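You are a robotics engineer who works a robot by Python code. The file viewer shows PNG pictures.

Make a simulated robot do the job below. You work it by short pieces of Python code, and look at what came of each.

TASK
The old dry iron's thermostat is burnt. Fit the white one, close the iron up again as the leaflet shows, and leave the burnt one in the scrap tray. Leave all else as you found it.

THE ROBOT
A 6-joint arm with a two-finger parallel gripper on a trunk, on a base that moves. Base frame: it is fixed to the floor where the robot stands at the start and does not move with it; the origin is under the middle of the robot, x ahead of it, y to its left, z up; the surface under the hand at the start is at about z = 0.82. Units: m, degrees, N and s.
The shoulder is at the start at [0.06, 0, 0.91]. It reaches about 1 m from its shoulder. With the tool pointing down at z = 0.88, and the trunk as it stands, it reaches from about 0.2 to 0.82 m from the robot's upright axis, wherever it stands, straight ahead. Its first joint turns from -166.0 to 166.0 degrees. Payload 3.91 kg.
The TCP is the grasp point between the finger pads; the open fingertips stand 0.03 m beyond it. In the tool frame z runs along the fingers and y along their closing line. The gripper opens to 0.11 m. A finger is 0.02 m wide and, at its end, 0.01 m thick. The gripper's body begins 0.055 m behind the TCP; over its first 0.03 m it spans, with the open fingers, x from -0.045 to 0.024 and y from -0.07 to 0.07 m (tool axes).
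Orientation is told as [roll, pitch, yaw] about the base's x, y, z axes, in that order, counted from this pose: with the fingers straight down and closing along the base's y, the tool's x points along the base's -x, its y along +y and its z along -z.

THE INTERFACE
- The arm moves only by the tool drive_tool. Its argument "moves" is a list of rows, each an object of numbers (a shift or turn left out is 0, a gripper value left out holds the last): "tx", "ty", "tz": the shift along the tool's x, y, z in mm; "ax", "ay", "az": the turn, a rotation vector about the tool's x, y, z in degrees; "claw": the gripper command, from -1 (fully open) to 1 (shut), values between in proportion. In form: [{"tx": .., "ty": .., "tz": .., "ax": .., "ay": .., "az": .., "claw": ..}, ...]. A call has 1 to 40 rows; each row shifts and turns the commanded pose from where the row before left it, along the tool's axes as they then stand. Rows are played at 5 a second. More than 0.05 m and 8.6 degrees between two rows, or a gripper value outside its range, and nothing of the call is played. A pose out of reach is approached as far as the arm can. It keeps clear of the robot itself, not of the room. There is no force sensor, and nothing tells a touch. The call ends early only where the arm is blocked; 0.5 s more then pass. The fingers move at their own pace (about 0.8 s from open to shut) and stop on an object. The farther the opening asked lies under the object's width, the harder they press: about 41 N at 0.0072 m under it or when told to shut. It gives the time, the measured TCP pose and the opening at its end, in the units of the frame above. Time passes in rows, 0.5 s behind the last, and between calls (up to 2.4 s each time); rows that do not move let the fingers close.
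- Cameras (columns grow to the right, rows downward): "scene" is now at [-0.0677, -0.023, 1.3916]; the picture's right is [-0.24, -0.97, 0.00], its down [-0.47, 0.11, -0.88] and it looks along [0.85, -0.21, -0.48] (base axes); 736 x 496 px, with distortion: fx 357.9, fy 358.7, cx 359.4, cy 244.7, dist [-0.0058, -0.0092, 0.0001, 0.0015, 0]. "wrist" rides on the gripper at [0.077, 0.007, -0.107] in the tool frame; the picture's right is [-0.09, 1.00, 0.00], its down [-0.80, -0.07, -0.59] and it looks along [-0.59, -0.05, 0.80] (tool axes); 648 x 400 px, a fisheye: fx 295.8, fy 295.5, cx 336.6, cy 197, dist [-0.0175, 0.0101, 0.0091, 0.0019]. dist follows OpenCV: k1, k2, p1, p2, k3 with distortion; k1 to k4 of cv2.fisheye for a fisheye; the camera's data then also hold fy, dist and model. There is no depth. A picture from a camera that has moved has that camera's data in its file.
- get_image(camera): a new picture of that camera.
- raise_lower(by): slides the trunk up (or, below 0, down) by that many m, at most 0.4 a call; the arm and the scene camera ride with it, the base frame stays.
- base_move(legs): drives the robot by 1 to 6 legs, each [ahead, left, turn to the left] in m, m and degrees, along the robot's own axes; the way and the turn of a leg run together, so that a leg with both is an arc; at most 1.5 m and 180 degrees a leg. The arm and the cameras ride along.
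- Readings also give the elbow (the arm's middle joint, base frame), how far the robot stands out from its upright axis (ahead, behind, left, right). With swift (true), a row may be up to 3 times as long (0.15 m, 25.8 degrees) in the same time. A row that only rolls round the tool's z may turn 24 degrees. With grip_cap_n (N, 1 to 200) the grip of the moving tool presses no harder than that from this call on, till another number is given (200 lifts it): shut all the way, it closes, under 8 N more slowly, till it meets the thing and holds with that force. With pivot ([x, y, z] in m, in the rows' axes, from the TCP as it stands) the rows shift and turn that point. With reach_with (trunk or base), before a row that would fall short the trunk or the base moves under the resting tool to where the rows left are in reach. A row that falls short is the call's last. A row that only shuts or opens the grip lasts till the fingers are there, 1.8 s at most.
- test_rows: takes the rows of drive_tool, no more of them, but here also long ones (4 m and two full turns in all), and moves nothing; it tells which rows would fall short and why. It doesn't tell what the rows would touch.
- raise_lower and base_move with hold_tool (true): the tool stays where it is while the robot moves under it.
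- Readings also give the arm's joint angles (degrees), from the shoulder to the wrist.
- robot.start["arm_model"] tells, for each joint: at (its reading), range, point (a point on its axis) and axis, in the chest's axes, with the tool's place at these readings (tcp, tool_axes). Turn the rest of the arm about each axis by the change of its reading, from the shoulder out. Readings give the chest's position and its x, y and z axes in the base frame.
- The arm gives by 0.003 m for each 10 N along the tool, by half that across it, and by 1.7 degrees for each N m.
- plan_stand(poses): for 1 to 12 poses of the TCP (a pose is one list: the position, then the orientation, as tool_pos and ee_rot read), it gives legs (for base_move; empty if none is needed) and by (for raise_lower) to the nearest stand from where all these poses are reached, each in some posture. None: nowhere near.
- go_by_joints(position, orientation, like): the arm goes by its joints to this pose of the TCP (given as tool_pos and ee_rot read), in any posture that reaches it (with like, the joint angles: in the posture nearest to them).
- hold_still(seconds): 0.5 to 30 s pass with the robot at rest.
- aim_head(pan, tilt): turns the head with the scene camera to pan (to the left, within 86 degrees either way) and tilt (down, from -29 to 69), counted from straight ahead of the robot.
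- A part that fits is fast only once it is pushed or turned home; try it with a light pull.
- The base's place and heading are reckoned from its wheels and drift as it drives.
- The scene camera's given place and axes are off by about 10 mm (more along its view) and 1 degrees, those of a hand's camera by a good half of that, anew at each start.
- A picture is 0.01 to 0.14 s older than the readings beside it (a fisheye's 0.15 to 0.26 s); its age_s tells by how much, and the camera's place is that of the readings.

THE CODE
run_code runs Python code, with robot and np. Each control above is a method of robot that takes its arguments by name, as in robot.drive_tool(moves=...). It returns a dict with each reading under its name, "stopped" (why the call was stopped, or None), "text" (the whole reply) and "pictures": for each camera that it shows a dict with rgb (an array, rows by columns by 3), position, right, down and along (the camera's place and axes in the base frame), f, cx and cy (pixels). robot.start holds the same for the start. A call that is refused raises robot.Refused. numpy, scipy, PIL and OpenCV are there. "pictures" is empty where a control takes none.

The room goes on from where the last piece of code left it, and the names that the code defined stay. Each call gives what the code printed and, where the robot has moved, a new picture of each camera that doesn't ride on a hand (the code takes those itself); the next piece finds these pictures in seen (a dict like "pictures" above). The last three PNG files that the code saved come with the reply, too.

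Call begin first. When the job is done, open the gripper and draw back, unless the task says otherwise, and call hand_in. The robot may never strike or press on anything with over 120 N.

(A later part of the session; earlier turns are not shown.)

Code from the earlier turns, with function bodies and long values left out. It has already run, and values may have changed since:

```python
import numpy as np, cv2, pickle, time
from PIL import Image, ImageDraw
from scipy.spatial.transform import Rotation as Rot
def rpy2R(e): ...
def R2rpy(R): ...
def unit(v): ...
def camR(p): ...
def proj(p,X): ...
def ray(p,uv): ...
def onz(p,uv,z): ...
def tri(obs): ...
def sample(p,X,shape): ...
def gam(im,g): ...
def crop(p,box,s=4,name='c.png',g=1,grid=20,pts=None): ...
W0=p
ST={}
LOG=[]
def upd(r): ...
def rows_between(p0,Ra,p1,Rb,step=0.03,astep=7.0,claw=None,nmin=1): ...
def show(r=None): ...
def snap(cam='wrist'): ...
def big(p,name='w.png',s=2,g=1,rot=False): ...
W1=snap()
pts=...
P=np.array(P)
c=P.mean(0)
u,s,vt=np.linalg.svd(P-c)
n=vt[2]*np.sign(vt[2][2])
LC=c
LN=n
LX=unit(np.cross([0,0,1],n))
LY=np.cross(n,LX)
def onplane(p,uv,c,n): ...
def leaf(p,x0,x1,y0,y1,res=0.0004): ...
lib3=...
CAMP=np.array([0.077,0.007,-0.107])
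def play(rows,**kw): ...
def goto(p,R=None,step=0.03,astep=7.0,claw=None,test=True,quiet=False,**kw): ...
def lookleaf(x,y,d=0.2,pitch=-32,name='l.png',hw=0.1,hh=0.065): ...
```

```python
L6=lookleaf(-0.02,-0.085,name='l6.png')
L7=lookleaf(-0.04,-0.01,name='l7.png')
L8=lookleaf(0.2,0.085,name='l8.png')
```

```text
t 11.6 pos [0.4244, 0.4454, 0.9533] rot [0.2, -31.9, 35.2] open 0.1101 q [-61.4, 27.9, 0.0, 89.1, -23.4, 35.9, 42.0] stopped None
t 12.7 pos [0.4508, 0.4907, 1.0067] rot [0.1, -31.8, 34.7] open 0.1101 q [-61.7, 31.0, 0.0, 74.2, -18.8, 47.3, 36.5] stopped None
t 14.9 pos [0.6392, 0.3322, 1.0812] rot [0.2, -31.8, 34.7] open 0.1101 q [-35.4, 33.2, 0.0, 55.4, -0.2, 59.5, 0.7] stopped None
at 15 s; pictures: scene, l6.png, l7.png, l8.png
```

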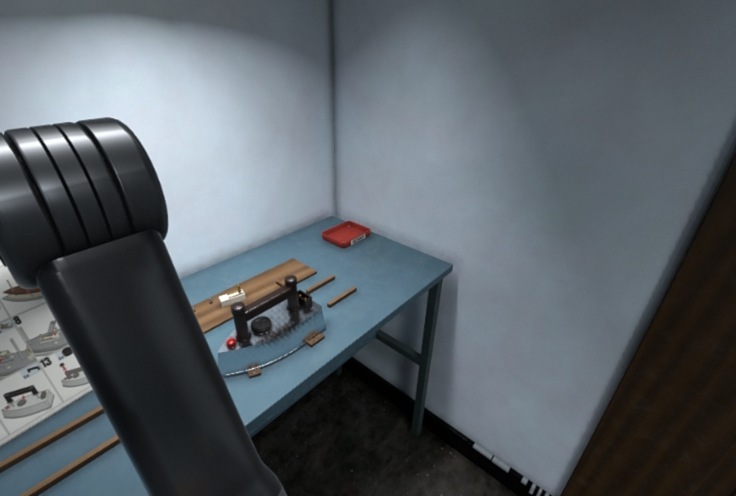

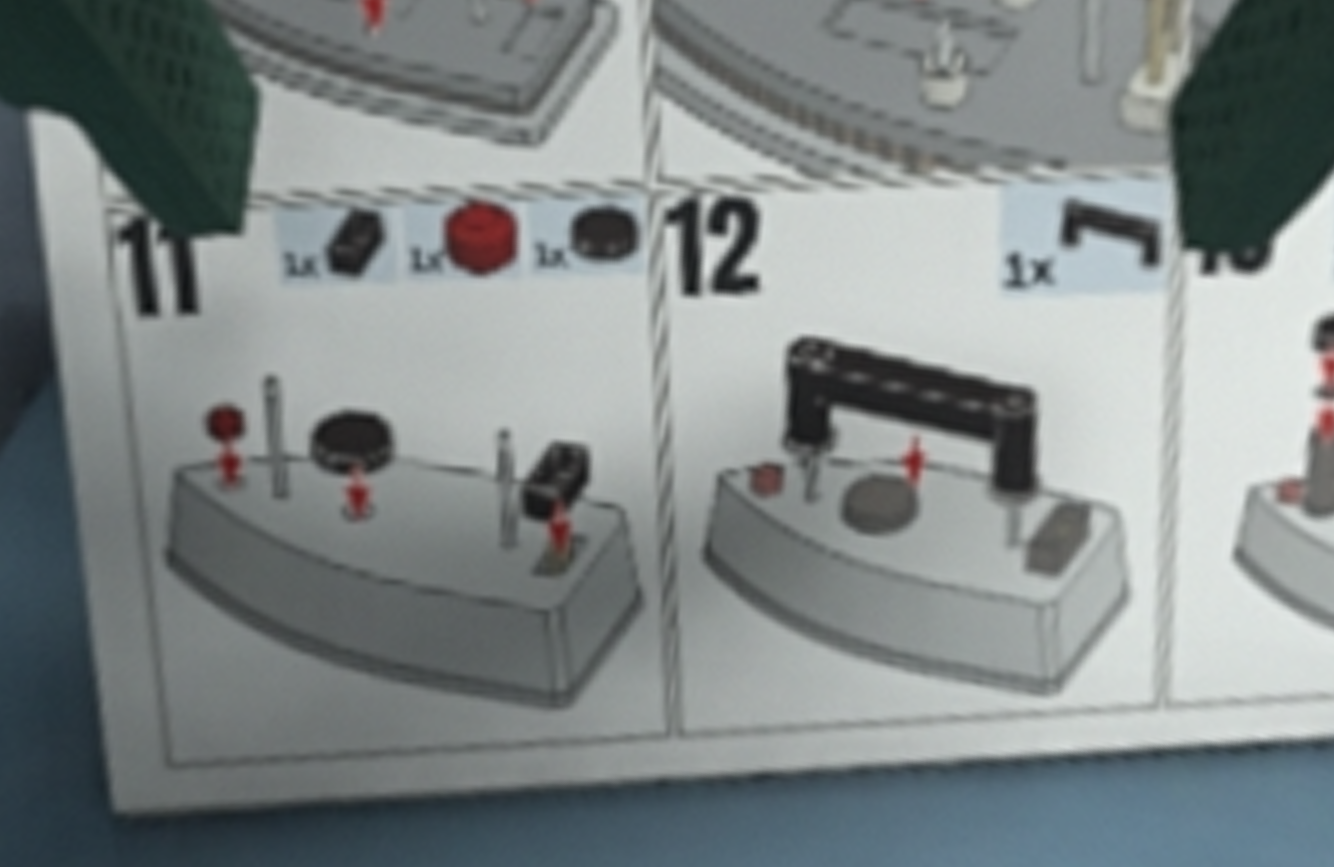

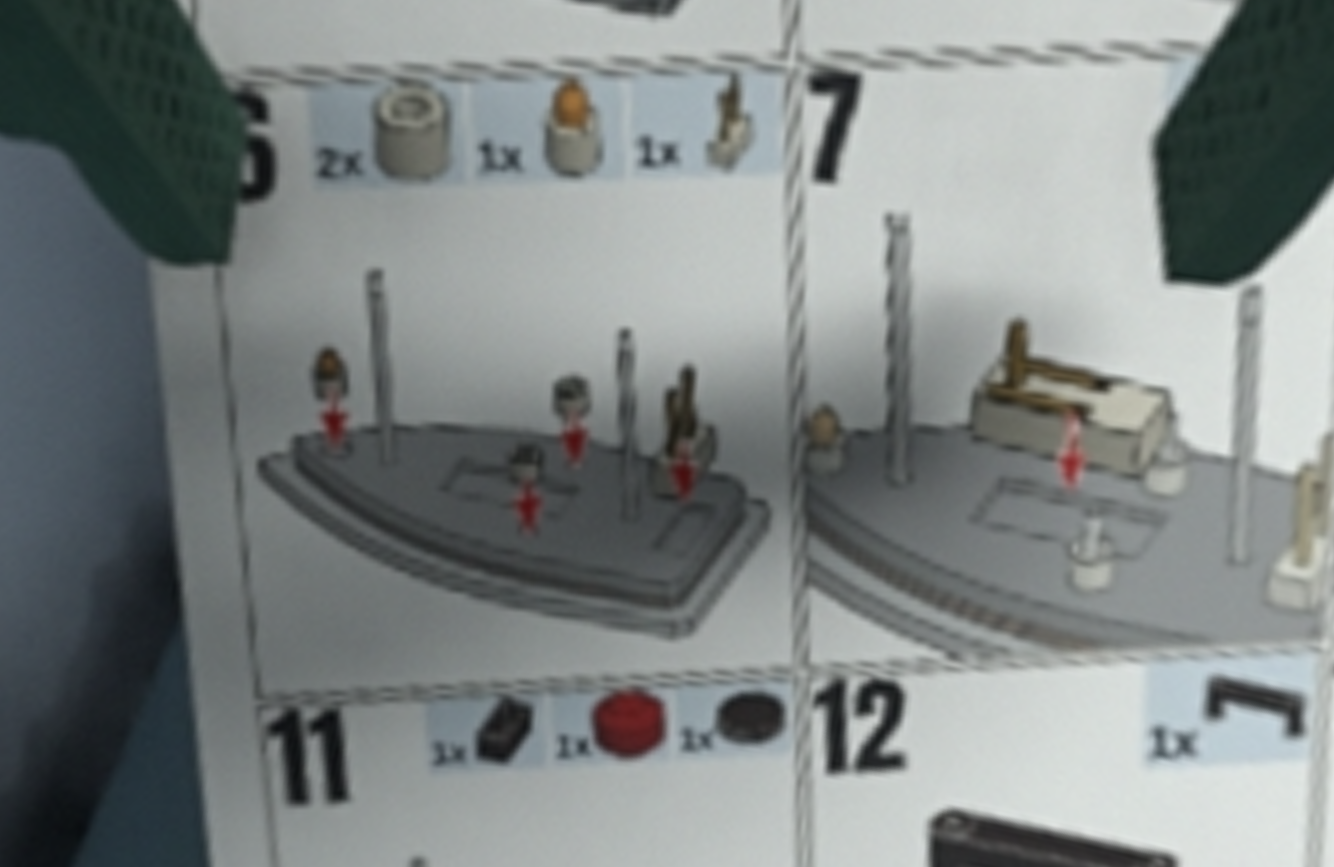

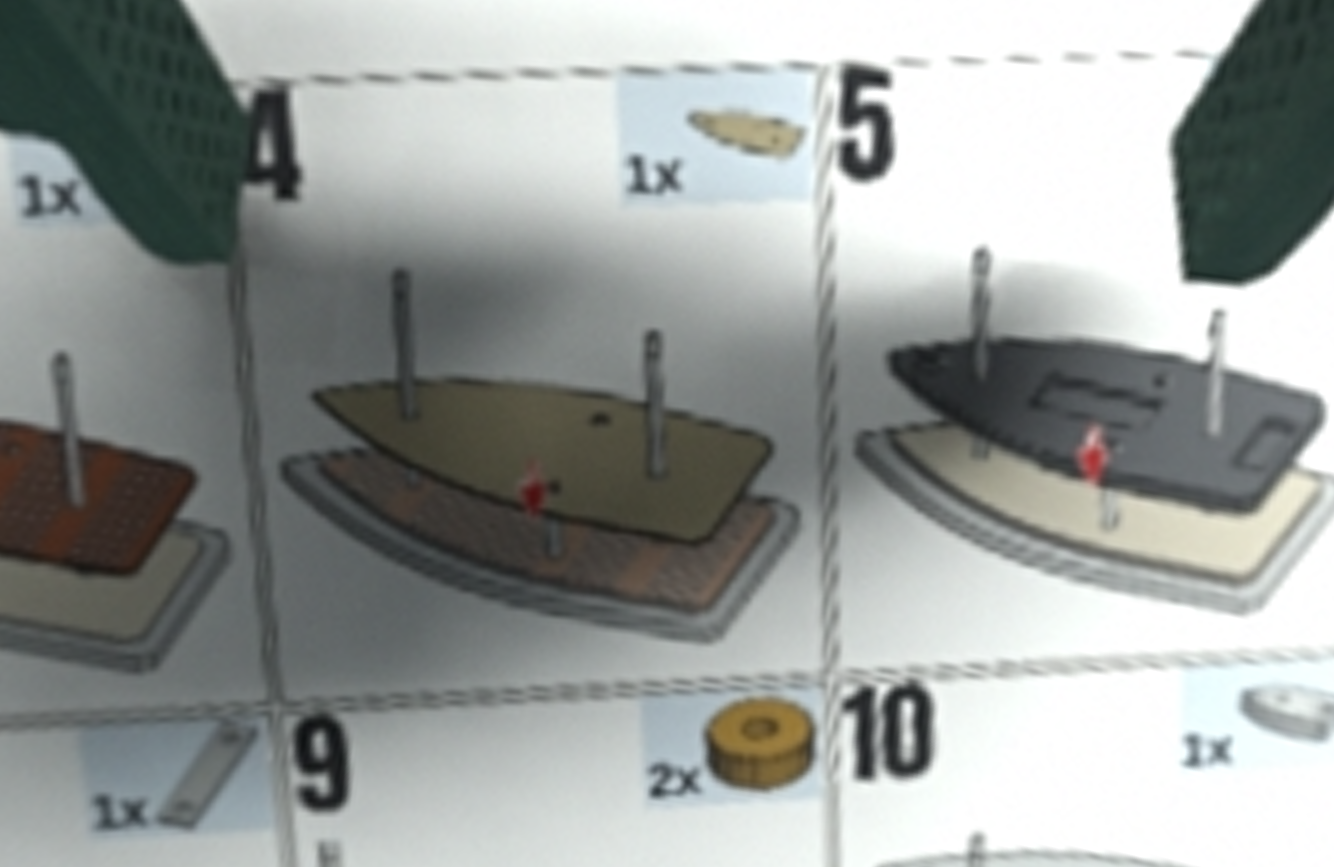

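```python
goto([0.52,0.26,1.17],[0,-10,30])
goto([0.42,0.12,1.17],[0,0,10])
W2=snap(); big(W2,rot=True)
r=upd(robot.aim_head(pan=-65,tilt=60)); print(r['text'])
```

```text
t 16.5 pos [0.5209, 0.258, 1.169] rot [-0.1, -10.6, 30.2] open 0.1101 q [-36.9, 23.2, 0.0, 51.8, -1.3, 94.5, 6.5] stopped None
t 18.8 pos [0.4204, 0.1191, 1.1694] rot [0.0, 0.0, 10.0] open 0.1101 q [-28.1, 8.2, 0.0, 69.0, 0.2, 102.9, 18.1] stopped None
time: 20.4
tool_pos: [0.4204, 0.1192, 1.1693]
ee_rot: [0.0, 0.0, 10.0]
opening: 0.1101
joint angles: [-28.1, 8.2, 0.0, 69.0, 0.2, 102.9, 18.1]
elbow: [0.0698, 0.0056, 1.344]
trunk travel left (down, up): [-0.325, 0.215]
robot x, y, heading: [0.002, -0.0001, 0.1]
stands out: [0.469, 0.28, 0.28, 0.28]
chest position: [-0.0001, 0.0005, 0.9115]
chest axes: [[1.0, 0.0, -0.0003], [0.0, 1.0, -0.0003], [0.0003, 0.0003, 1.0]]
head pan, tilt: [-65.1, 60.1]
at 20 s; pictures: scene, w.png
```

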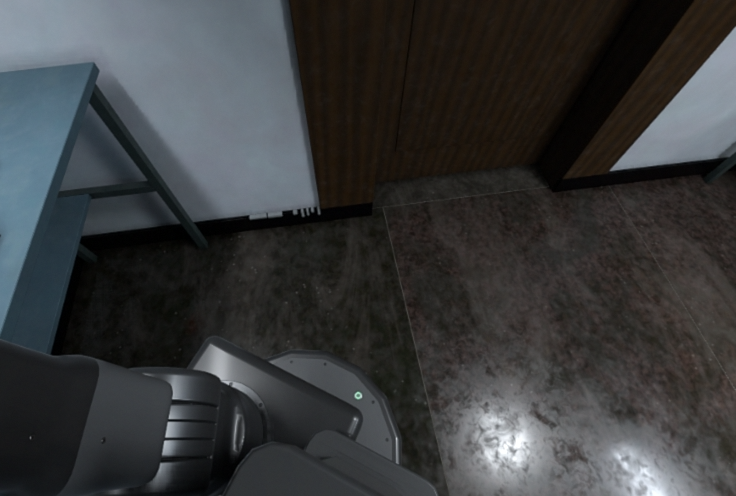

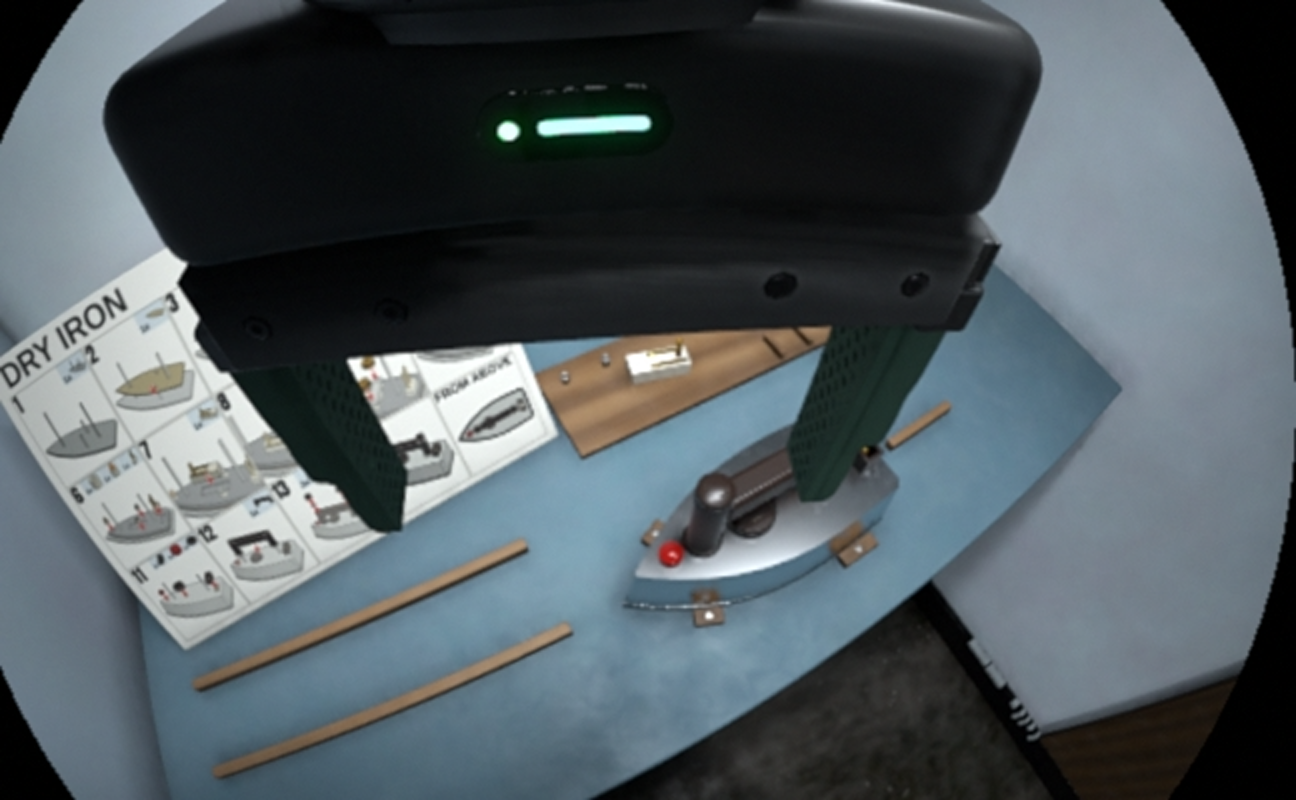

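```python
S1=seen['scene']
def rr(x,y): return (647.25-x/2,399.25-y/2)
a=onz(S1,(94,63),0.82); b=onz(S1,(2,330),0.82); print(a,b,np.degrees(np.arctan2(*(b-a)[[1,0]])))
E=[onz(W2,rr(*q),0.82) for q in [(1121,389),(930,581),(590,799)]]; print(E)
th=np.radians(34); U=np.array([np.cos(th),np.sin(th),0]); V=np.array([-np.sin(th),np.cos(th),0])
for e in E+[a,b]: print(e@U,e@V)
for n,q in dict(r1a=(197,685),r1b=(525,545),r2a=(216,772),r2b=(570,628),nose=(625,605),board=(583,456),peg1=(565,378),peg2=(605,360),thermo=(658,368)).items():
    e=onz(W2,rr(*q),0.825); print(n,e,e@U,e@V)
for q in [(205,247),(320,214),(560,190)]:
    e=onz(S1,q,0); print('floor',e@U,e@V)
```

```text
[ 0.7848 -0.5271  0.82  ] [0.4144 0.022  0.82  ] 123.99852011518948
[array([ 0.7589, -0.5103,  0.82  ]), array([ 0.5098, -0.1442,  0.82  ]), array([0.3256, 0.1338, 0.82  ])]
0.34379967638519915 -0.847458979741227
0.3420456539915797 -0.4046122592001928
0.34474942386814295 -0.07110143156465801
0.3558615869418553 -0.8758416256531342
0.35587869464415256 -0.21349335935314814
r1a [0.3405 0.4842 0.825 ] 0.5530340060965849 0.211060396740911
r1b [0.5244 0.2082 0.825 ] 0.5511612831044804 -0.120647601840212
r2a [0.273  0.4408 0.825 ] 0.4728373559655837 0.21282047688627384
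r2b [0.4577 0.1624 0.825 ] 0.47025620540238294 -0.12132939970734909
nose [0.4808 0.1217 0.825 ] 0.46662342141189467 -0.16795915561328498
board [0.615  0.1704 0.825 ] 0.6051887729375796 -0.2026073128675827
peg1 [0.7024 0.1992 0.825 ] 0.6937298772143802 -0.22768045000348575
peg2 [0.7288 0.1623 0.825 ] 0.694994514143151 -0.27296298267472463
thermo [0.7228 0.1088 0.825 ] 0.6600961358635444 -0.3140188571726721
floor 0.38667611259417106 -0.8349977974453069
floor -0.12250531459269037 -0.9284000382824532
floor -1.2617393512446906 -0.8870681608286682
at 20 s; pictures: none, as the robot has not moved
```

```python
r=upd(robot.base_move(legs=[[0,0,33.9],[0,-0.33,0]])); print(r['text'])
r=upd(robot.aim_head(pan=-10,tilt=42)); 
W3=snap(); big(W3,rot=True)
```

```text
time: 24.3
tool_pos: [0.4698, 0.0479, 1.1683]
ee_rot: [0.0, 0.1, 42.9]
opening: 0.1101
joint angles: [-28.3, 8.2, 0.0, 69.0, 0.1, 102.9, 18.3]
elbow: [0.2402, -0.2384, 1.3417]
trunk travel left (down, up): [-0.325, 0.215]
robot x, y, heading: [0.1854, -0.2786, 32.8]
stands out: [0.469, 0.28, 0.28, 0.28]
chest position: [0.1833, -0.281, 0.9095]
chest axes: [[0.8402, 0.5423, -0.0003], [-0.5423, 0.8402, -0.0007], [-0.0001, 0.0007, 1.0]]
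head pan, tilt: [-65.1, 60.1]
at 26 s; pictures: scene, w.png
```

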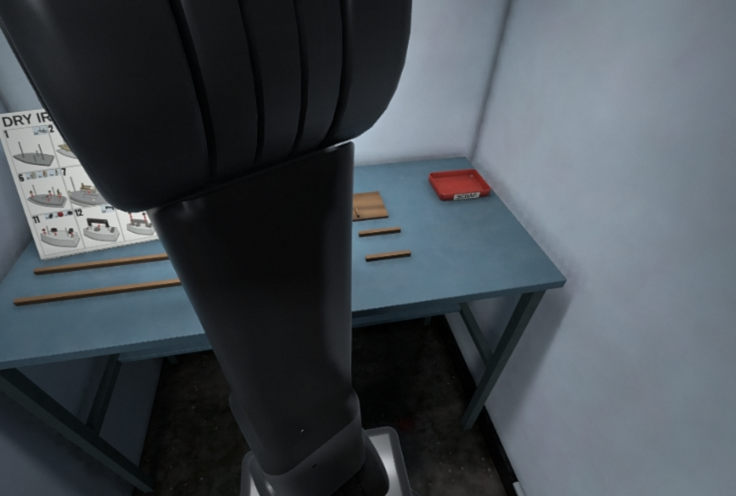

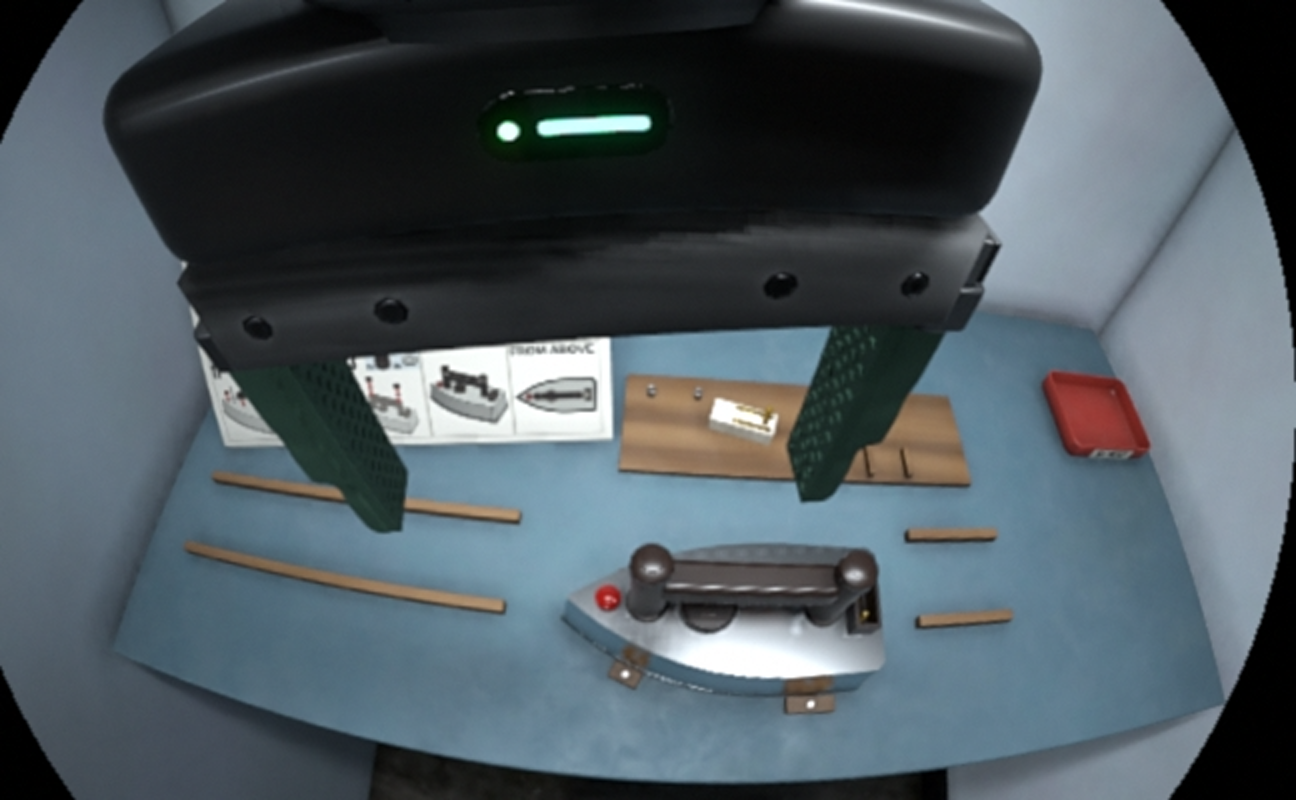

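```python
lib4=r'''
TH=34.0
RB=Rot.from_euler('z',-TH,degrees=True).as_matrix()   # base -> bench
def upd(r):
    if 'tool_pos' in r:
        ST['p']=RB@np.array(r['tool_pos']); ST['R']=RB@rpy2R(r['ee_rot']); ST['r']=r; ST['open']=r.get('opening')
    return r
def show(r=None):
    r=ST['r']
    print('t',r['time'],'pos',np.round(ST['p']*1000,1),'rot',np.round(R2rpy(ST['R']),1),'open',round(r['opening']*1000,1),'q',r['joint angles'],r['stopped'] or '')
HE=np.zeros(6)
def fixcam(p,he=None):
    he=HE if he is None else he
    M=p['M0']@Rot.from_rotvec(he[3:]).as_matrix()
    p['position']=p['pos0']+p['M0']@he[:3]
    p['right'],p['down'],p['along']=M.T
    return p
def snap(cam='wrist',n=1):
    ims=[]
    for i in range(n):
        r=robot.get_image(camera=cam); p=dict(r['pictures'][cam]); ims.append(p['rgb'].astype(np.float32))
    p['rgb']=np.clip(np.mean(ims,0)+.5,0,255).astype(np.uint8)
    p['pos0']=RB@np.array(p['position']); p['M0']=RB@camR(p)
    fixcam(p,None if cam=='wrist' else np.zeros(6))
    p['tp']=ST['p'].copy(); p['tR']=ST['R'].copy(); p['open']=ST['open']; p['cam']=cam; LOG.append(p); p['id']=len(LOG)-1
    return p
def ortho(p,u0,u1,v0,v1,z,res=0.0005):
    us=np.arange(u1,u0,-res); vs=np.arange(v1,v0,-res)
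    X=np.stack(np.broadcast_arrays(us[:,None],vs[None,:],z),-1).astype(float)
    return sample(p,X,X.shape[:2])
def orthoI(p,u0,u1,v0,v1,z,res=0.0005,g=1,tick=0.02,name=None,pts=None):
    I=Image.fromarray(gam(ortho(p,u0,u1,v0,v1,z,res),g)); D=ImageDraw.Draw(I)
    for u in np.arange(np.ceil(u0/tick)*tick,u1,tick):
        y=(u1-u)/res; D.line([0,y,10,y],fill=(255,255,0)); D.text((12,y-5),'%d'%round(u*1000),fill=(255,255,0))
    for v in np.arange(np.ceil(v0/tick)*tick,v1,tick):
        x=(v1-v)/res; D.line([x,0,x,10],fill=(255,255,0)); D.text((x-10,12),'%d'%round(v*1000),fill=(255,255,0))
    if pts is not None:
        for q in pts:
            x=(v1-q[1])/res;y=(u1-q[0])/res; D.ellipse([x-1.5,y-1.5,x+1.5,y+1.5],fill=(0,255,0))
    if name: I.save(name)
    return I
def tile(ims,cols,name):
    ims=[np.asarray(i) for i in ims]; h=max(i.shape[0] for i in ims); w=max(i.shape[1] for i in ims)
    rws=(len(ims)+cols-1)//cols; out=np.zeros((h*rws,w*cols,3),np.uint8)
    for k,i in enumerate(ims): out[(k//cols)*h:(k//cols)*h+i.shape[0],(k%cols)*w:(k%cols)*w+i.shape[1]]=i
    Image.fromarray(out).save(name)
def rest(s=0.5):
    return upd(robot.hold_still(seconds=s))
'''
open('lib4.py','w').write(lib4); exec(lib4)
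rest(); show()
CAL=[]
for pos,e in [((0.47,-0.29,1.06),(0,0,0)),((0.47,-0.29,1.06),(0,0,45)),((0.47,-0.29,1.06),(0,0,90)),((0.47,-0.22,1.06),(0,0,90)),((0.55,-0.25,1.06),(0,0,135)),((0.55,-0.25,1.06),(0,0,60))]:
    goto(pos,e); rest(); CAL.append(snap(n=2))
tile([p['rgb'][::-1,::-1] for p in CAL],2,'t.png')
```

```text
t 26.4 pos [ 416.2 -223.6 1168.4] rot [0.  0.1 8.9] open 110.1 q [-28.3, 8.2, 0.0, 69.0, 0.0, 102.9, 18.3] 
t 28.0 pos [ 470.9 -288.9 1059.8] rot [0.1 0.  0.2] open 110.1 q [-16.4, 14.2, 0.0, 79.4, 0.1, 86.2, 15.1] 
t 30.2 pos [ 471.4 -290.4 1059.8] rot [ 0.2  0.2 44.6] open 110.1 q [-16.2, 14.3, 0.0, 79.4, 0.2, 86.5, -29.6] 
t 32.6 pos [ 467.1 -291.3 1059.6] rot [-0.5  0.2 90.1] open 110.1 q [-16.5, 13.6, 0.0, 80.4, -0.2, 85.6, -74.7] 
t 34.0 pos [ 470.4 -221.5 1060.6] rot [-0.3  0.2 90.1] open 110.1 q [-25.3, 15.8, 0.0, 77.7, -0.3, 86.4, -65.8] 
t 37.1 pos [ 547.9 -248.5 1059.1] rot [  0.2  -0.5 134.9] open 110.1 q [-18.5, 25.5, 0.0, 65.2, 0.2, 89.8, -117.6] 
t 40.2 pos [ 553.8 -249.8 1060.2] rot [-0.1  0.2 59.9] open 110.1 q [-18.4, 25.6, 0.0, 64.8, -0.1, 89.6, -42.6]
at 41 s; pictures: scene, t.png
```

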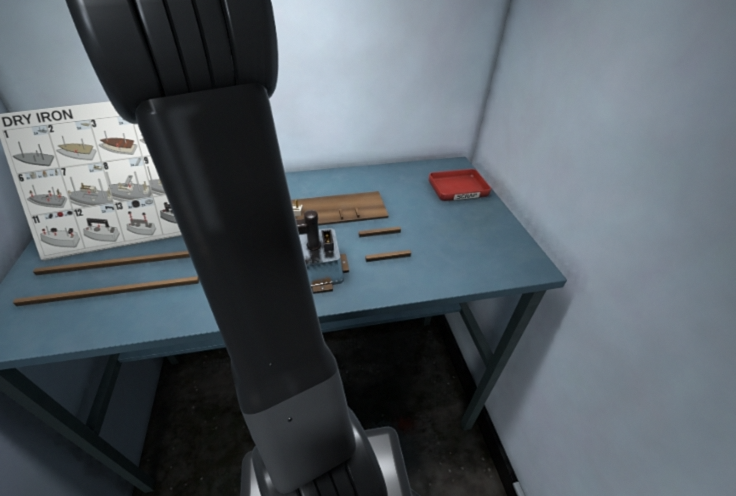

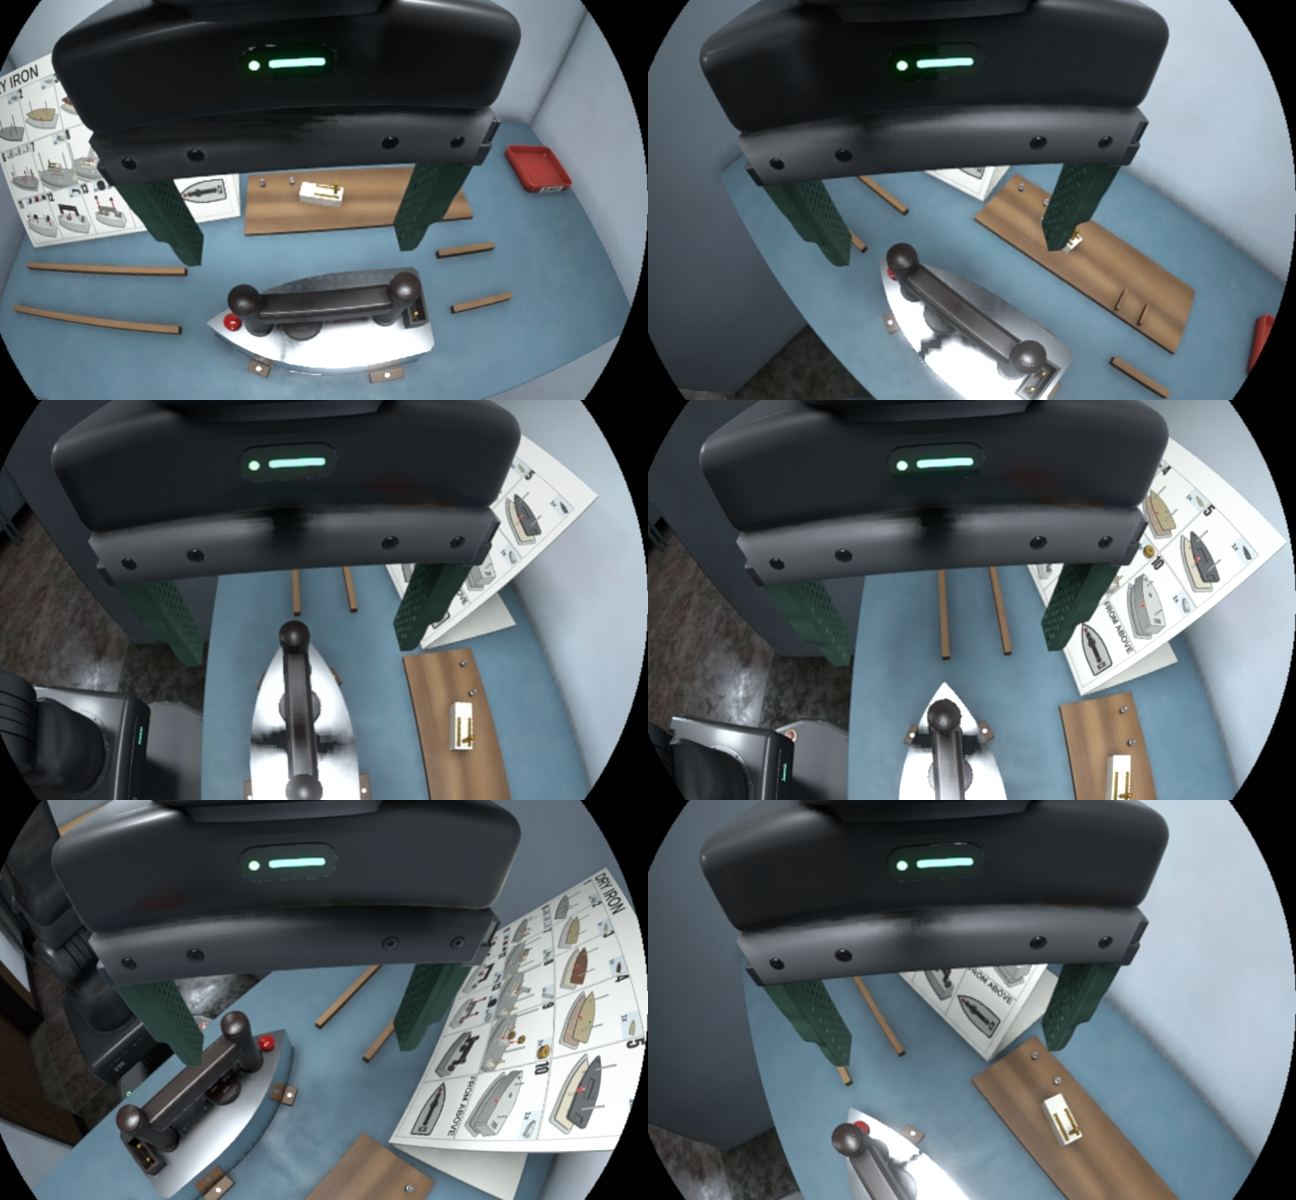

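```python
def d(rows):
    upd(robot.drive_tool(moves=rows)); show()
rest();show()
d([{}]); d([{}]); 
for i in range(4): d([dict(tx=0.5)])
for i in range(4): d([dict(tx=-0.5)])
for i in range(3): d([dict(tz=-0.5)])
for i in range(3): d([dict(tz=0.5)])
d([dict(tx=20)]);d([dict(tx=-20)]);d([dict(ty=20)]);d([dict(ty=-20)])
d([dict(az=15)]);d([dict(az=-15)])
rest(2);show()
```

```text
t 41.2 pos [ 553.8 -249.8 1060.1] rot [ 0.   0.1 59.9] open 110.1 q [-18.4, 25.7, 0.0, 64.8, -0.1, 89.6, -42.8] 
t 41.4 pos [ 553.8 -249.8 1060.1] rot [ 0.   0.1 59.9] open 110.1 q [-18.4, 25.7, 0.0, 64.8, -0.1, 89.6, -42.8] 
t 41.7 pos [ 553.8 -249.8 1060.1] rot [ 0.   0.1 59.9] open 110.1 q [-18.4, 25.7, 0.0, 64.8, -0.1, 89.6, -42.8] 
t 42.2 pos [ 551.9 -250.1 1061.2] rot [ 0.   0.  59.9] open 110.1 q [-18.4, 25.5, 0.0, 65.0, -0.1, 89.6, -42.8] 
t 42.8 pos [ 551.  -250.5 1061. ] rot [ 0.   0.1 59.9] open 110.1 q [-18.3, 25.5, 0.0, 65.1, -0.1, 89.5, -42.8] 
t 43.4 pos [ 552.7 -251.  1061.7] rot [ 0.   0.  59.9] open 110.1 q [-18.2, 25.6, 0.0, 64.9, -0.1, 89.6, -42.9] 
t 43.7 pos [ 552.7 -251.  1061.7] rot [ 0.   0.  59.9] open 110.1 q [-18.2, 25.6, 0.0, 64.9, -0.1, 89.6, -42.9] 
t 44.1 pos [ 550.8 -251.2 1060.3] rot [ 0.   0.  59.9] open 110.1 q [-18.4, 25.5, 0.0, 65.0, -0.1, 89.6, -42.8] 
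t 44.4 pos [ 550.8 -251.2 1060.2] rot [ 0.   0.1 59.9] open 110.1 q [-18.4, 25.5, 0.0, 65.0, -0.1, 89.6, -42.8] 
t 44.9 pos [ 550.7 -248.1 1060.4] rot [ 0.   0.1 59.9] open 110.1 q [-18.4, 25.5, 0.0, 65.1, -0.1, 89.5, -42.7] 
t 45.3 pos [ 552.8 -249.5 1060.2] rot [ 0.   0.1 59.9] open 110.1 q [-18.4, 25.6, 0.0, 64.8, -0.1, 89.6, -42.7] 
t 45.7 pos [ 552.7 -249.6 1060.3] rot [ 0.   0.1 59.9] open 110.1 q [-18.4, 25.6, 0.0, 64.8, -0.1, 89.6, -42.7] 
t 46.2 pos [ 551.7 -249.3 1061.3] rot [ 0.   0.1 59.9] open 110.1 q [-18.5, 25.6, 0.0, 64.7, -0.1, 89.8, -42.7] 
t 46.5 pos [ 551.7 -249.3 1061.4] rot [ 0.   0.1 59.9] open 110.1 q [-18.5, 25.6, 0.0, 64.6, -0.1, 89.8, -42.7] 
t 47.0 pos [ 552.1 -250.4 1061.8] rot [ 0.   0.1 59.9] open 110.1 q [-18.4, 25.6, 0.0, 64.8, -0.1, 89.7, -42.7] 
t 47.3 pos [ 552.  -250.5 1061.9] rot [ 0.   0.  59.9] open 110.1 q [-18.4, 25.6, 0.0, 64.8, -0.1, 89.7, -42.7] 
t 47.8 pos [ 551.7 -249.6 1060.7] rot [ 0.   0.  59.9] open 110.1 q [-18.5, 25.6, 0.0, 64.8, -0.1, 89.6, -42.7] 
t 48.4 pos [ 540.9 -268.1 1061.7] rot [ 0.   0.  59.9] open 110.1 q [-16.9, 23.8, 0.0, 67.1, 0.0, 89.1, -44.3] 
t 49.1 pos [ 551.4 -249.7 1061.1] rot [ 0.   0.1 59.9] open 110.1 q [-18.4, 25.6, 0.0, 65.0, -0.1, 89.5, -42.7] 
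t 49.7 pos [ 533.5 -239.8 1058.8] rot [ 0.   0.1 59.9] open 110.1 q [-20.3, 23.5, 0.0, 68.0, -0.1, 88.6, -40.9] 
t 50.3 pos [ 551.6 -249.5 1059.3] rot [ 0.1  0.  59.9] open 110.1 q [-18.4, 25.6, 0.0, 65.2, 0.0, 89.3, -42.7] 
t 50.9 pos [ 551.3 -249.8 1059.8] rot [-0.3  0.1 44.9] open 110.1 q [-18.5, 25.5, 0.0, 65.3, -0.3, 89.1, -27.5] 
t 51.5 pos [ 552.5 -249.5 1059.4] rot [-0.3  0.1 59.9] open 110.1 q [-18.5, 25.5, 0.0, 65.2, -0.3, 89.2, -42.5] 
t 53.5 pos [ 552.5 -249.6 1059.5] rot [-0.3  0.2 59.9] open 110.1 q [-18.5, 25.5, 0.0, 65.2, -0.3, 89.2, -42.6]
at 53 s; pictures: scene
```

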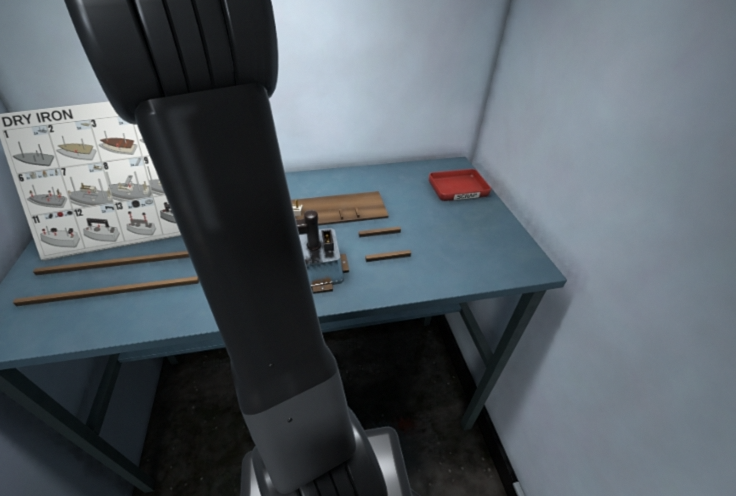

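```python
lib5=r'''
HIST=[]
def apply_rows(rows):
    for w in rows:
        t=np.array([w.get('tx',0),w.get('ty',0),w.get('tz',0)])/1000
        CMD['p']=CMD['p']+CMD['R']@t
        CMD['R']=CMD['R']@Rot.from_rotvec(np.radians([w.get('ax',0),w.get('ay',0),w.get('az',0)])).as_matrix()
def show(r=None):
    r=ST['r']
    dr=np.degrees(Rot.from_matrix(ST['R']@CMD['R'].T).as_rotvec())
    print('t',r['time'],'cmd',np.round(CMD['p']*1000,1),np.round(R2rpy(CMD['R']),1),'err',np.round((ST['p']-CMD['p'])*1000,1),np.round(dr,1),'open',round(r['opening']*1000,1),'q7',r['joint angles'][6],r['stopped'] or '')
def play(rows,**kw):
    r=None
    for i in range(0,len(rows),40):
        r=upd(robot.drive_tool(moves=rows[i:i+40],**kw)); apply_rows(rows[i:i+40])
        HIST.append((CMD['p'].copy(),CMD['R'].copy(),ST['p'].copy(),ST['R'].copy(),r))
        if r['stopped']: print('STOPPED',r['stopped'],r['text']); raise RuntimeError('stopped')
    return r
def goto(p=None,R=None,step=0.03,astep=7.0,claw=None,test=True,quiet=False,pad=0,**kw):
    p=CMD['p'].copy() if p is None else np.asarray(p,float); R=CMD['R'] if R is None else (rpy2R(R) if np.ndim(R)==1 else R)
    rows=rows_between(CMD['p'],CMD['R'],p,R,step,astep,claw)+[{}]*pad
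    if test and (np.linalg.norm(p-CMD['p'])>0.05 or not np.allclose(R,CMD['R'],atol=0.1)) and len(rows)<=40:
        t=robot.test_rows(moves=rows)['text']
        if 'every row is in reach' not in t: print(t); raise RuntimeError('reach')
    r=play(rows,**kw)
    if not quiet: show(r)
    return r
def rel(du=0,dv=0,dz=0,**kw): return goto(CMD['p']+np.array([du,dv,dz])/1000,**kw)
_snap0=snap
def snap(cam='wrist',n=2,wait=0.5):
    if wait: rest(wait)
    p=_snap0(cam,n); p['cp']=CMD['p'].copy(); p['cR']=CMD['R'].copy(); p['r']={k:v for k,v in ST['r'].items() if k!='pictures'}
    return p
'''
open('lib5.py','w').write(lib5); exec(lib5)
CMD={'p':np.array([0.5517,-0.2496,1.0605]),'R':rpy2R([0,0.05,59.9])}
CAL2=[]
for pos,e in [((0.62,-0.25,1.03),(0,0,60)),((0.62,-0.25,1.03),(0,0,0)),((0.60,-0.12,1.03),(0,-15,0)),((0.58,-0.10,1.03),(0,-25,25)),((0.56,-0.16,1.04),(0,0,-45)),((0.58,-0.2,1.04),(0,0,-90)),((0.62,-0.3,1.03),(0,0,-90)),((0.60,-0.33,1.03),(0,15,-50)),((0.62,-0.33,1.03),(0,20,0)),((0.64,-0.3,0.97),(0,0,0))]:
    goto(pos,e); CAL2.append(snap())
tile([p['rgb'][::-1,::-1] for p in CAL2],3,'t.png')
```

```text
t 54.5 cmd [ 620. -250. 1030.] [ 0.  0. 60.] err [-0.2  0.7  3.2] [-0.3 -0.1 -0.1] open 110.1 q7 -44.6 
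t 57.1 cmd [ 620. -250. 1030.] [-0.  0. -0.] err [-0.6  1.4 -0.3] [ 0.  -0.3  0.1] open 110.1 q7 15.3 
t 59.2 cmd [ 600. -120. 1030.] [  0. -15.  -0.] err [ 0.3  1.9 -1.4] [-0.  -0.1 -0.1] open 110.1 q7 32.6 
t 61.0 cmd [ 580. -100. 1030.] [ -0. -25.  25.] err [-0.9  2.9 -0.7] [-0.2 -0.2  0.2] open 110.1 q7 8.1 
t 64.1 cmd [ 560. -160. 1040.] [  0.   0. -45.] err [-1.   0.9  1.1] [ 0.1 -0.4 -0.1] open 110.1 q7 71.3 
t 66.4 cmd [ 580. -200. 1040.] [  0.   0. -90.] err [ 0.2 -1.2 -0.2] [-0.  -0.1 -0.2] open 110.1 q7 111.4 
t 68.1 cmd [ 620. -300. 1030.] [  0.   0. -90.] err [1.9 2.6 1.2] [ 0.2 -0.1  0.1] open 110.1 q7 100.3 
t 70.3 cmd [ 600. -330. 1030.] [  0.  15. -50.] err [-0.1 -0.2  0.8] [ 0.1 -0.4  0.1] open 110.1 q7 53.7 
t 72.8 cmd [ 620. -330. 1030.] [-0. 20. -0.] err [-0.2  0.5 -1.8] [-0.1 -0.2  0.2] open 110.1 q7 6.9 
t 74.4 cmd [ 640. -300.  970.] [-0.  0. -0.] err [-0.8 -2.2  0. ] [-0.  -0.3 -0.1] open 110.1 q7 9.8
at 75 s; pictures: scene, t.png
```

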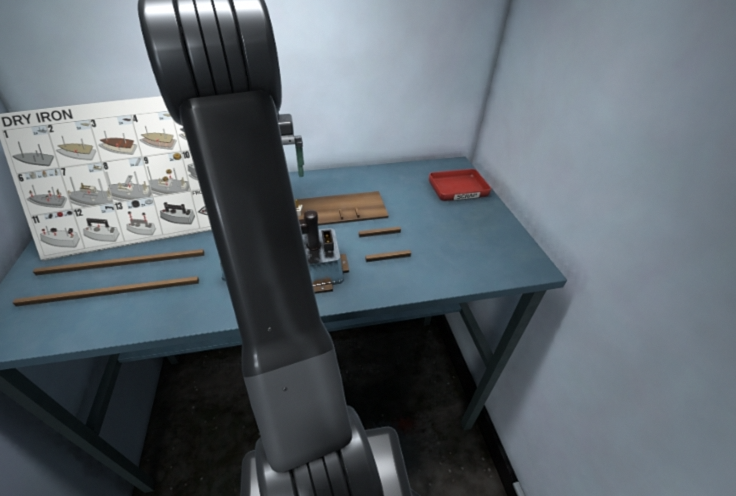

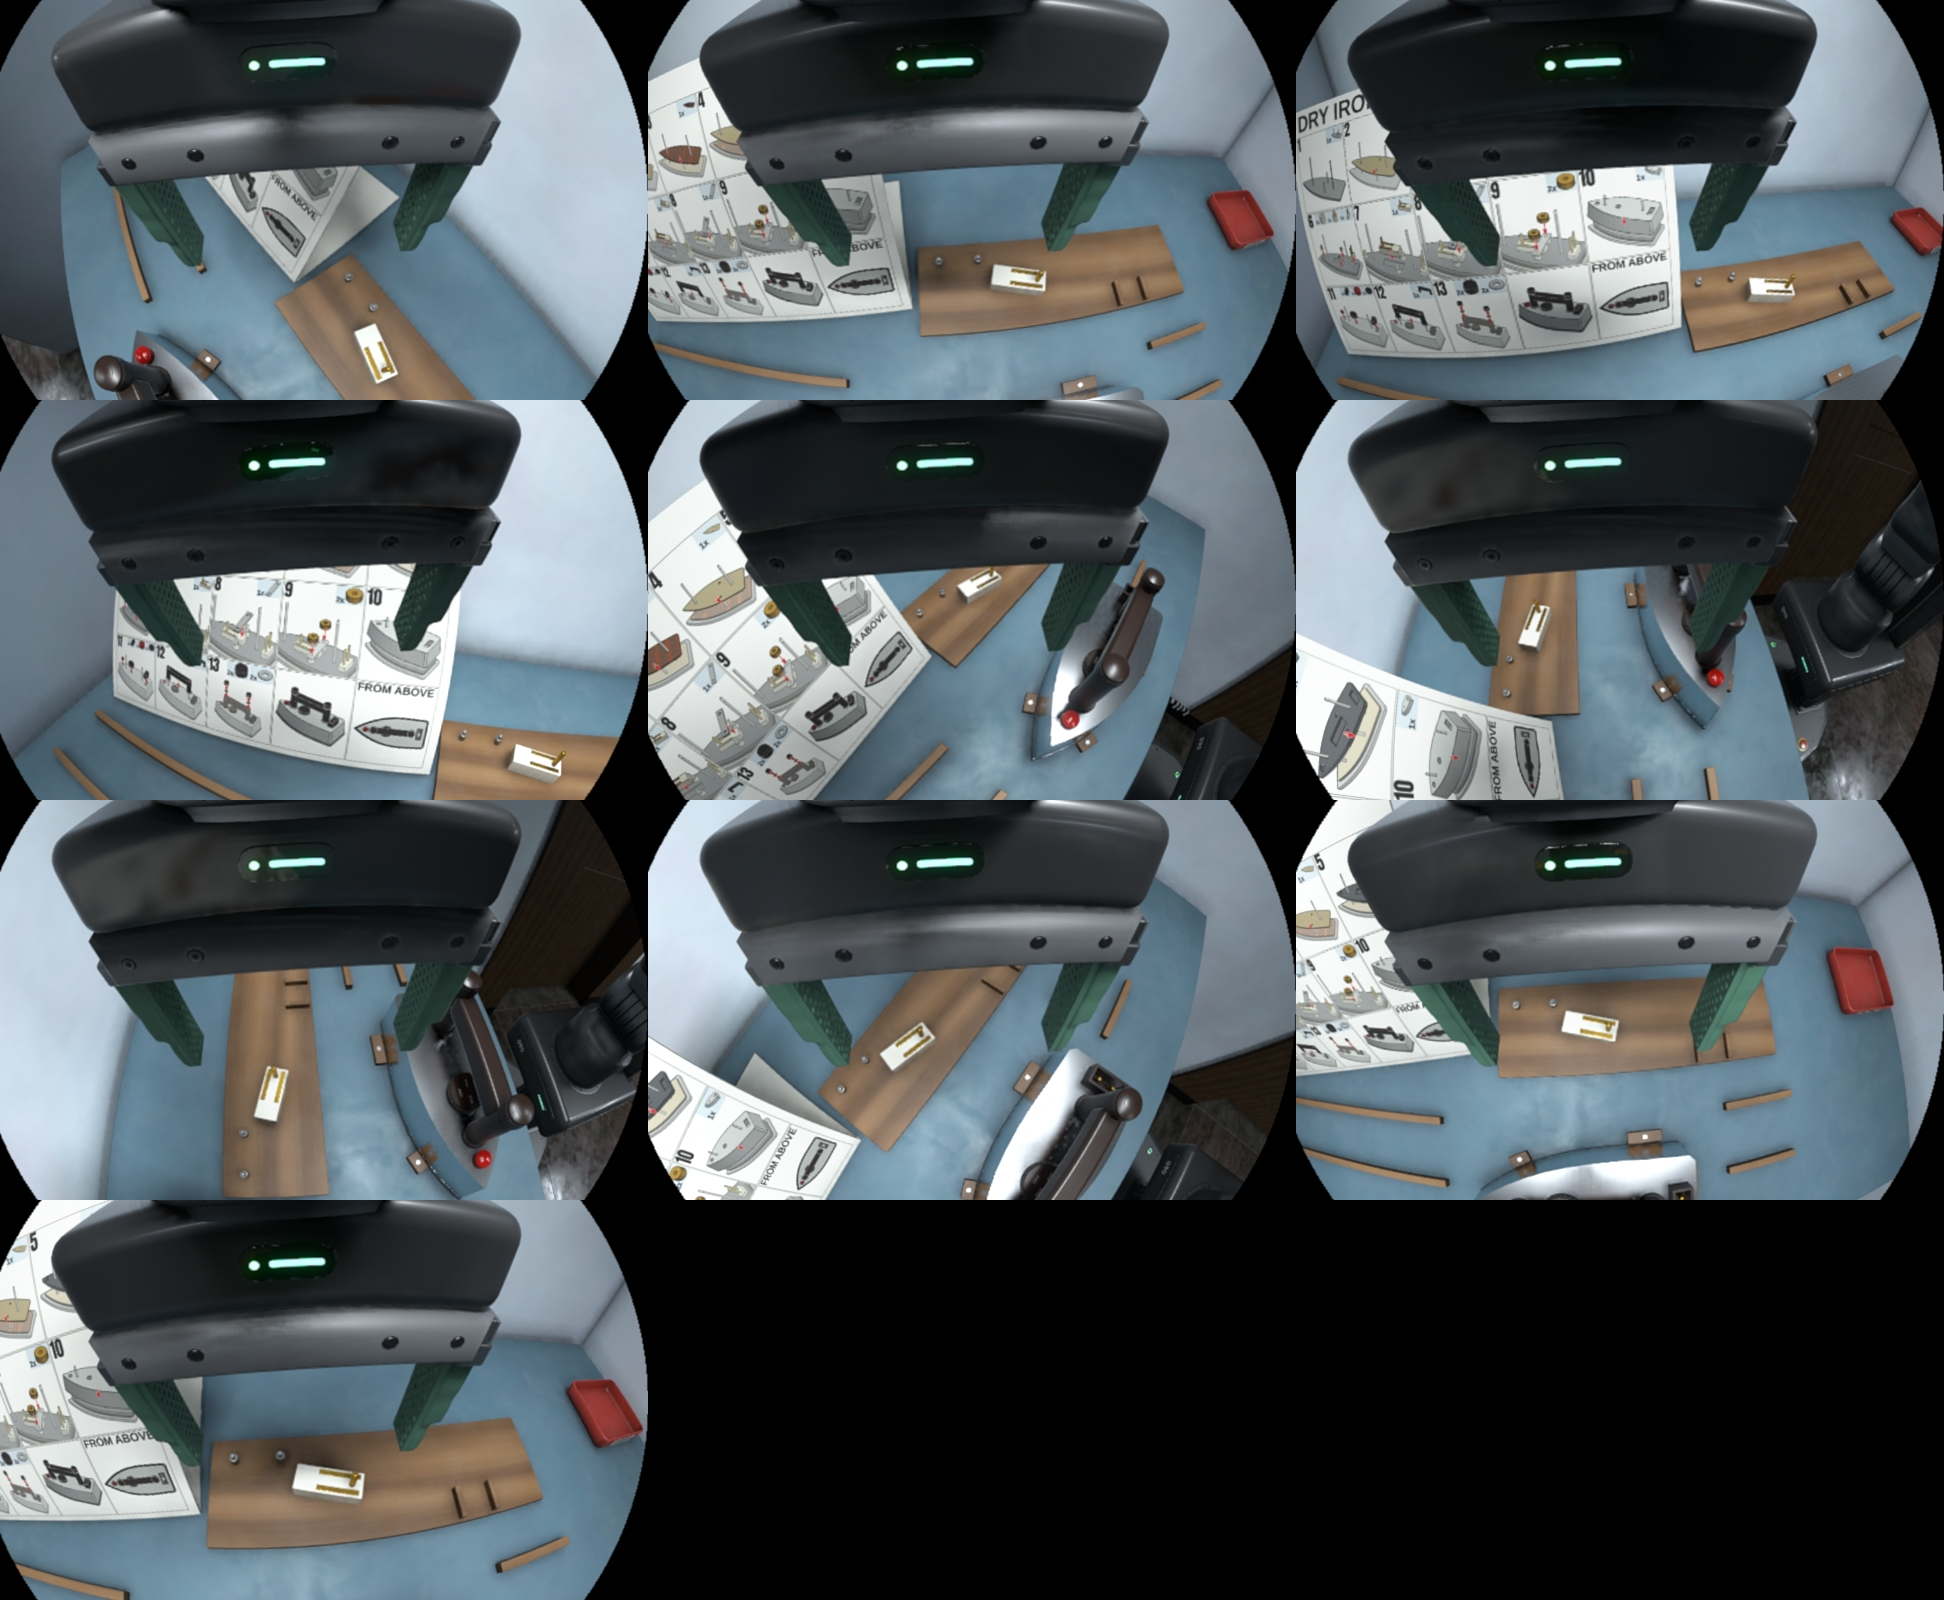

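```python
lib6=r'''
def _rr(q): return np.array([[647.25-x/2,399.25-y/2] for x,y in q])
def gmask(wide=False):
    m=np.full((400,648),255,np.uint8)
    body=[(195,335),(225,375),(350,360),(830,330),(968,331),(1002,240),(1043,70),(960,-5),(280,-5),(200,33),(102,115),(178,265)]
    f1=[(228,372),(303,478),(340,493),(373,533),(404,533),(409,470),(352,357)]
    f2=[(828,327),(786,447),(801,503),(830,503),(862,450),(887,442),(944,330)]
    ps=[body,f1,f2]
    if wide: ps.append([(228,372),(303,478),(373,545),(830,520),(944,330)])
    for q in ps: cv2.fillPoly(m,[np.round(_rr(q)).astype(np.int32)],0)
    yy,xx=np.mgrid[:400,:648]; m[np.hypot(xx-336.6,yy-197)>322]=0
    m[:2]=0;m[:,:2]=0;m[-2:]=0;m[:,-2:]=0
    return cv2.erode(m,np.ones((5,5),np.uint8))
GM=gmask(); GMW=gmask(True)
def planeimg(p,C,ex,ey,xs,ys,mask=None):
    X=C+xs[None,:,None]*ex+ys[:,None,None]*ey
    uv=proj(p,X.reshape(-1,3)).reshape(X.shape[:2]+(2,)).astype(np.float32)
    if 'gray' not in p: p['gray']=cv2.cvtColor(p['rgb'],cv2.COLOR_RGB2GRAY).astype(np.float32)
    im=cv2.remap(p['gray'],uv[...,0],uv[...,1],cv2.INTER_CUBIC)
    m=cv2.remap(GM if mask is None else mask,uv[...,0],uv[...,1],cv2.INTER_NEAREST)
    return im,m
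'''
open('lib6.py','w').write(lib6); exec(lib6)
VIEWS=CAL+CAL2
a50=np.radians(50)
LCb=RB@LC; LXb=np.array([0,-1.,0]); LYb=np.array([np.cos(a50),0,np.sin(a50)]); print(LCb)
planes=[(LCb,LXb,LYb,np.arange(-0.13,0.32,0.0008),np.arange(0.2,-0.16,-0.0008)),(np.array([0.6,-0.3,0.826]),np.array([0,-1.,0]),np.array([1.,0,0]),np.arange(-0.3,0.35,0.001),np.arange(0.2,-0.27,-0.001))]
sift=cv2.SIFT_create(contrastThreshold=0.02)
FE=[]
for ip,(C,ex,ey,xs,ys) in enumerate(planes):
    F=[]
    for p in VIEWS:
        im,m=planeimg(p,C,ex,ey,xs,ys); m=cv2.erode(m,np.ones((9,9),np.uint8))
        kp,de=sift.detectAndCompute(np.clip(im,0,255).astype(np.uint8),m)
        if not kp: F.append(None); continue
        xy=np.array([k.pt for k in kp])-0.25; X=C+(xs[0]+xy[:,:1]*(xs[1]-xs[0]))*ex+(ys[0]+xy[:,1:]*(ys[1]-ys[0]))*ey
        F.append((X,proj(p,X),de,np.array([k.angle for k in kp]),np.array([k.size for k in kp])))
    FE.append(F)
tracks=[]
for ip,F in enumerate(FE):
    par={}
    def find(a):
        while par.setdefault(a,a)!=a: a=par[a]
        return a
    for i in range(len(F)):
        for j in range(i):
            if F[i] is None or F[j] is None: continue
            A,B=F[i],F[j]
            D=np.linalg.norm(A[0][:,None]-B[0][None],axis=2)
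            dd=np.sqrt(np.maximum(0,(A[2]**2).sum(1)[:,None]+(B[2]**2).sum(1)[None]-2*A[2]@B[2].T))
            da=np.abs((A[3][:,None]-B[3][None]+180)%360-180)
            dd[(D>0.025)|(da>20)]=1e4
            for a in range(len(dd)):
                b=dd[a].argmin()
                if dd[a,b]<200 and dd[:,b].argmin()==a and A[4][a]<14: par[find((i,a))]=find((j,b))
    G={}
    for k in list(par): G.setdefault(find(k),[]).append(k)
    for g in G.values():
        if len(g)>=3 and len({i for i,a in g})==len(g): tracks.append((ip,[(i,F[i][1][a]) for i,a in g],np.mean([F[i][0][a] for i,a in g],0)))
print(len(tracks),sum(t[0] for t in tracks),np.bincount([i for t in tracks for i,_ in t[1]]))
```

```text
[0.6852 0.1252 0.9366]
907 253 [180  17  63 219 414 118 146 416 442 372 339 131  26 240 327 315]
at 75 s; pictures: none, as the robot has not moved
```

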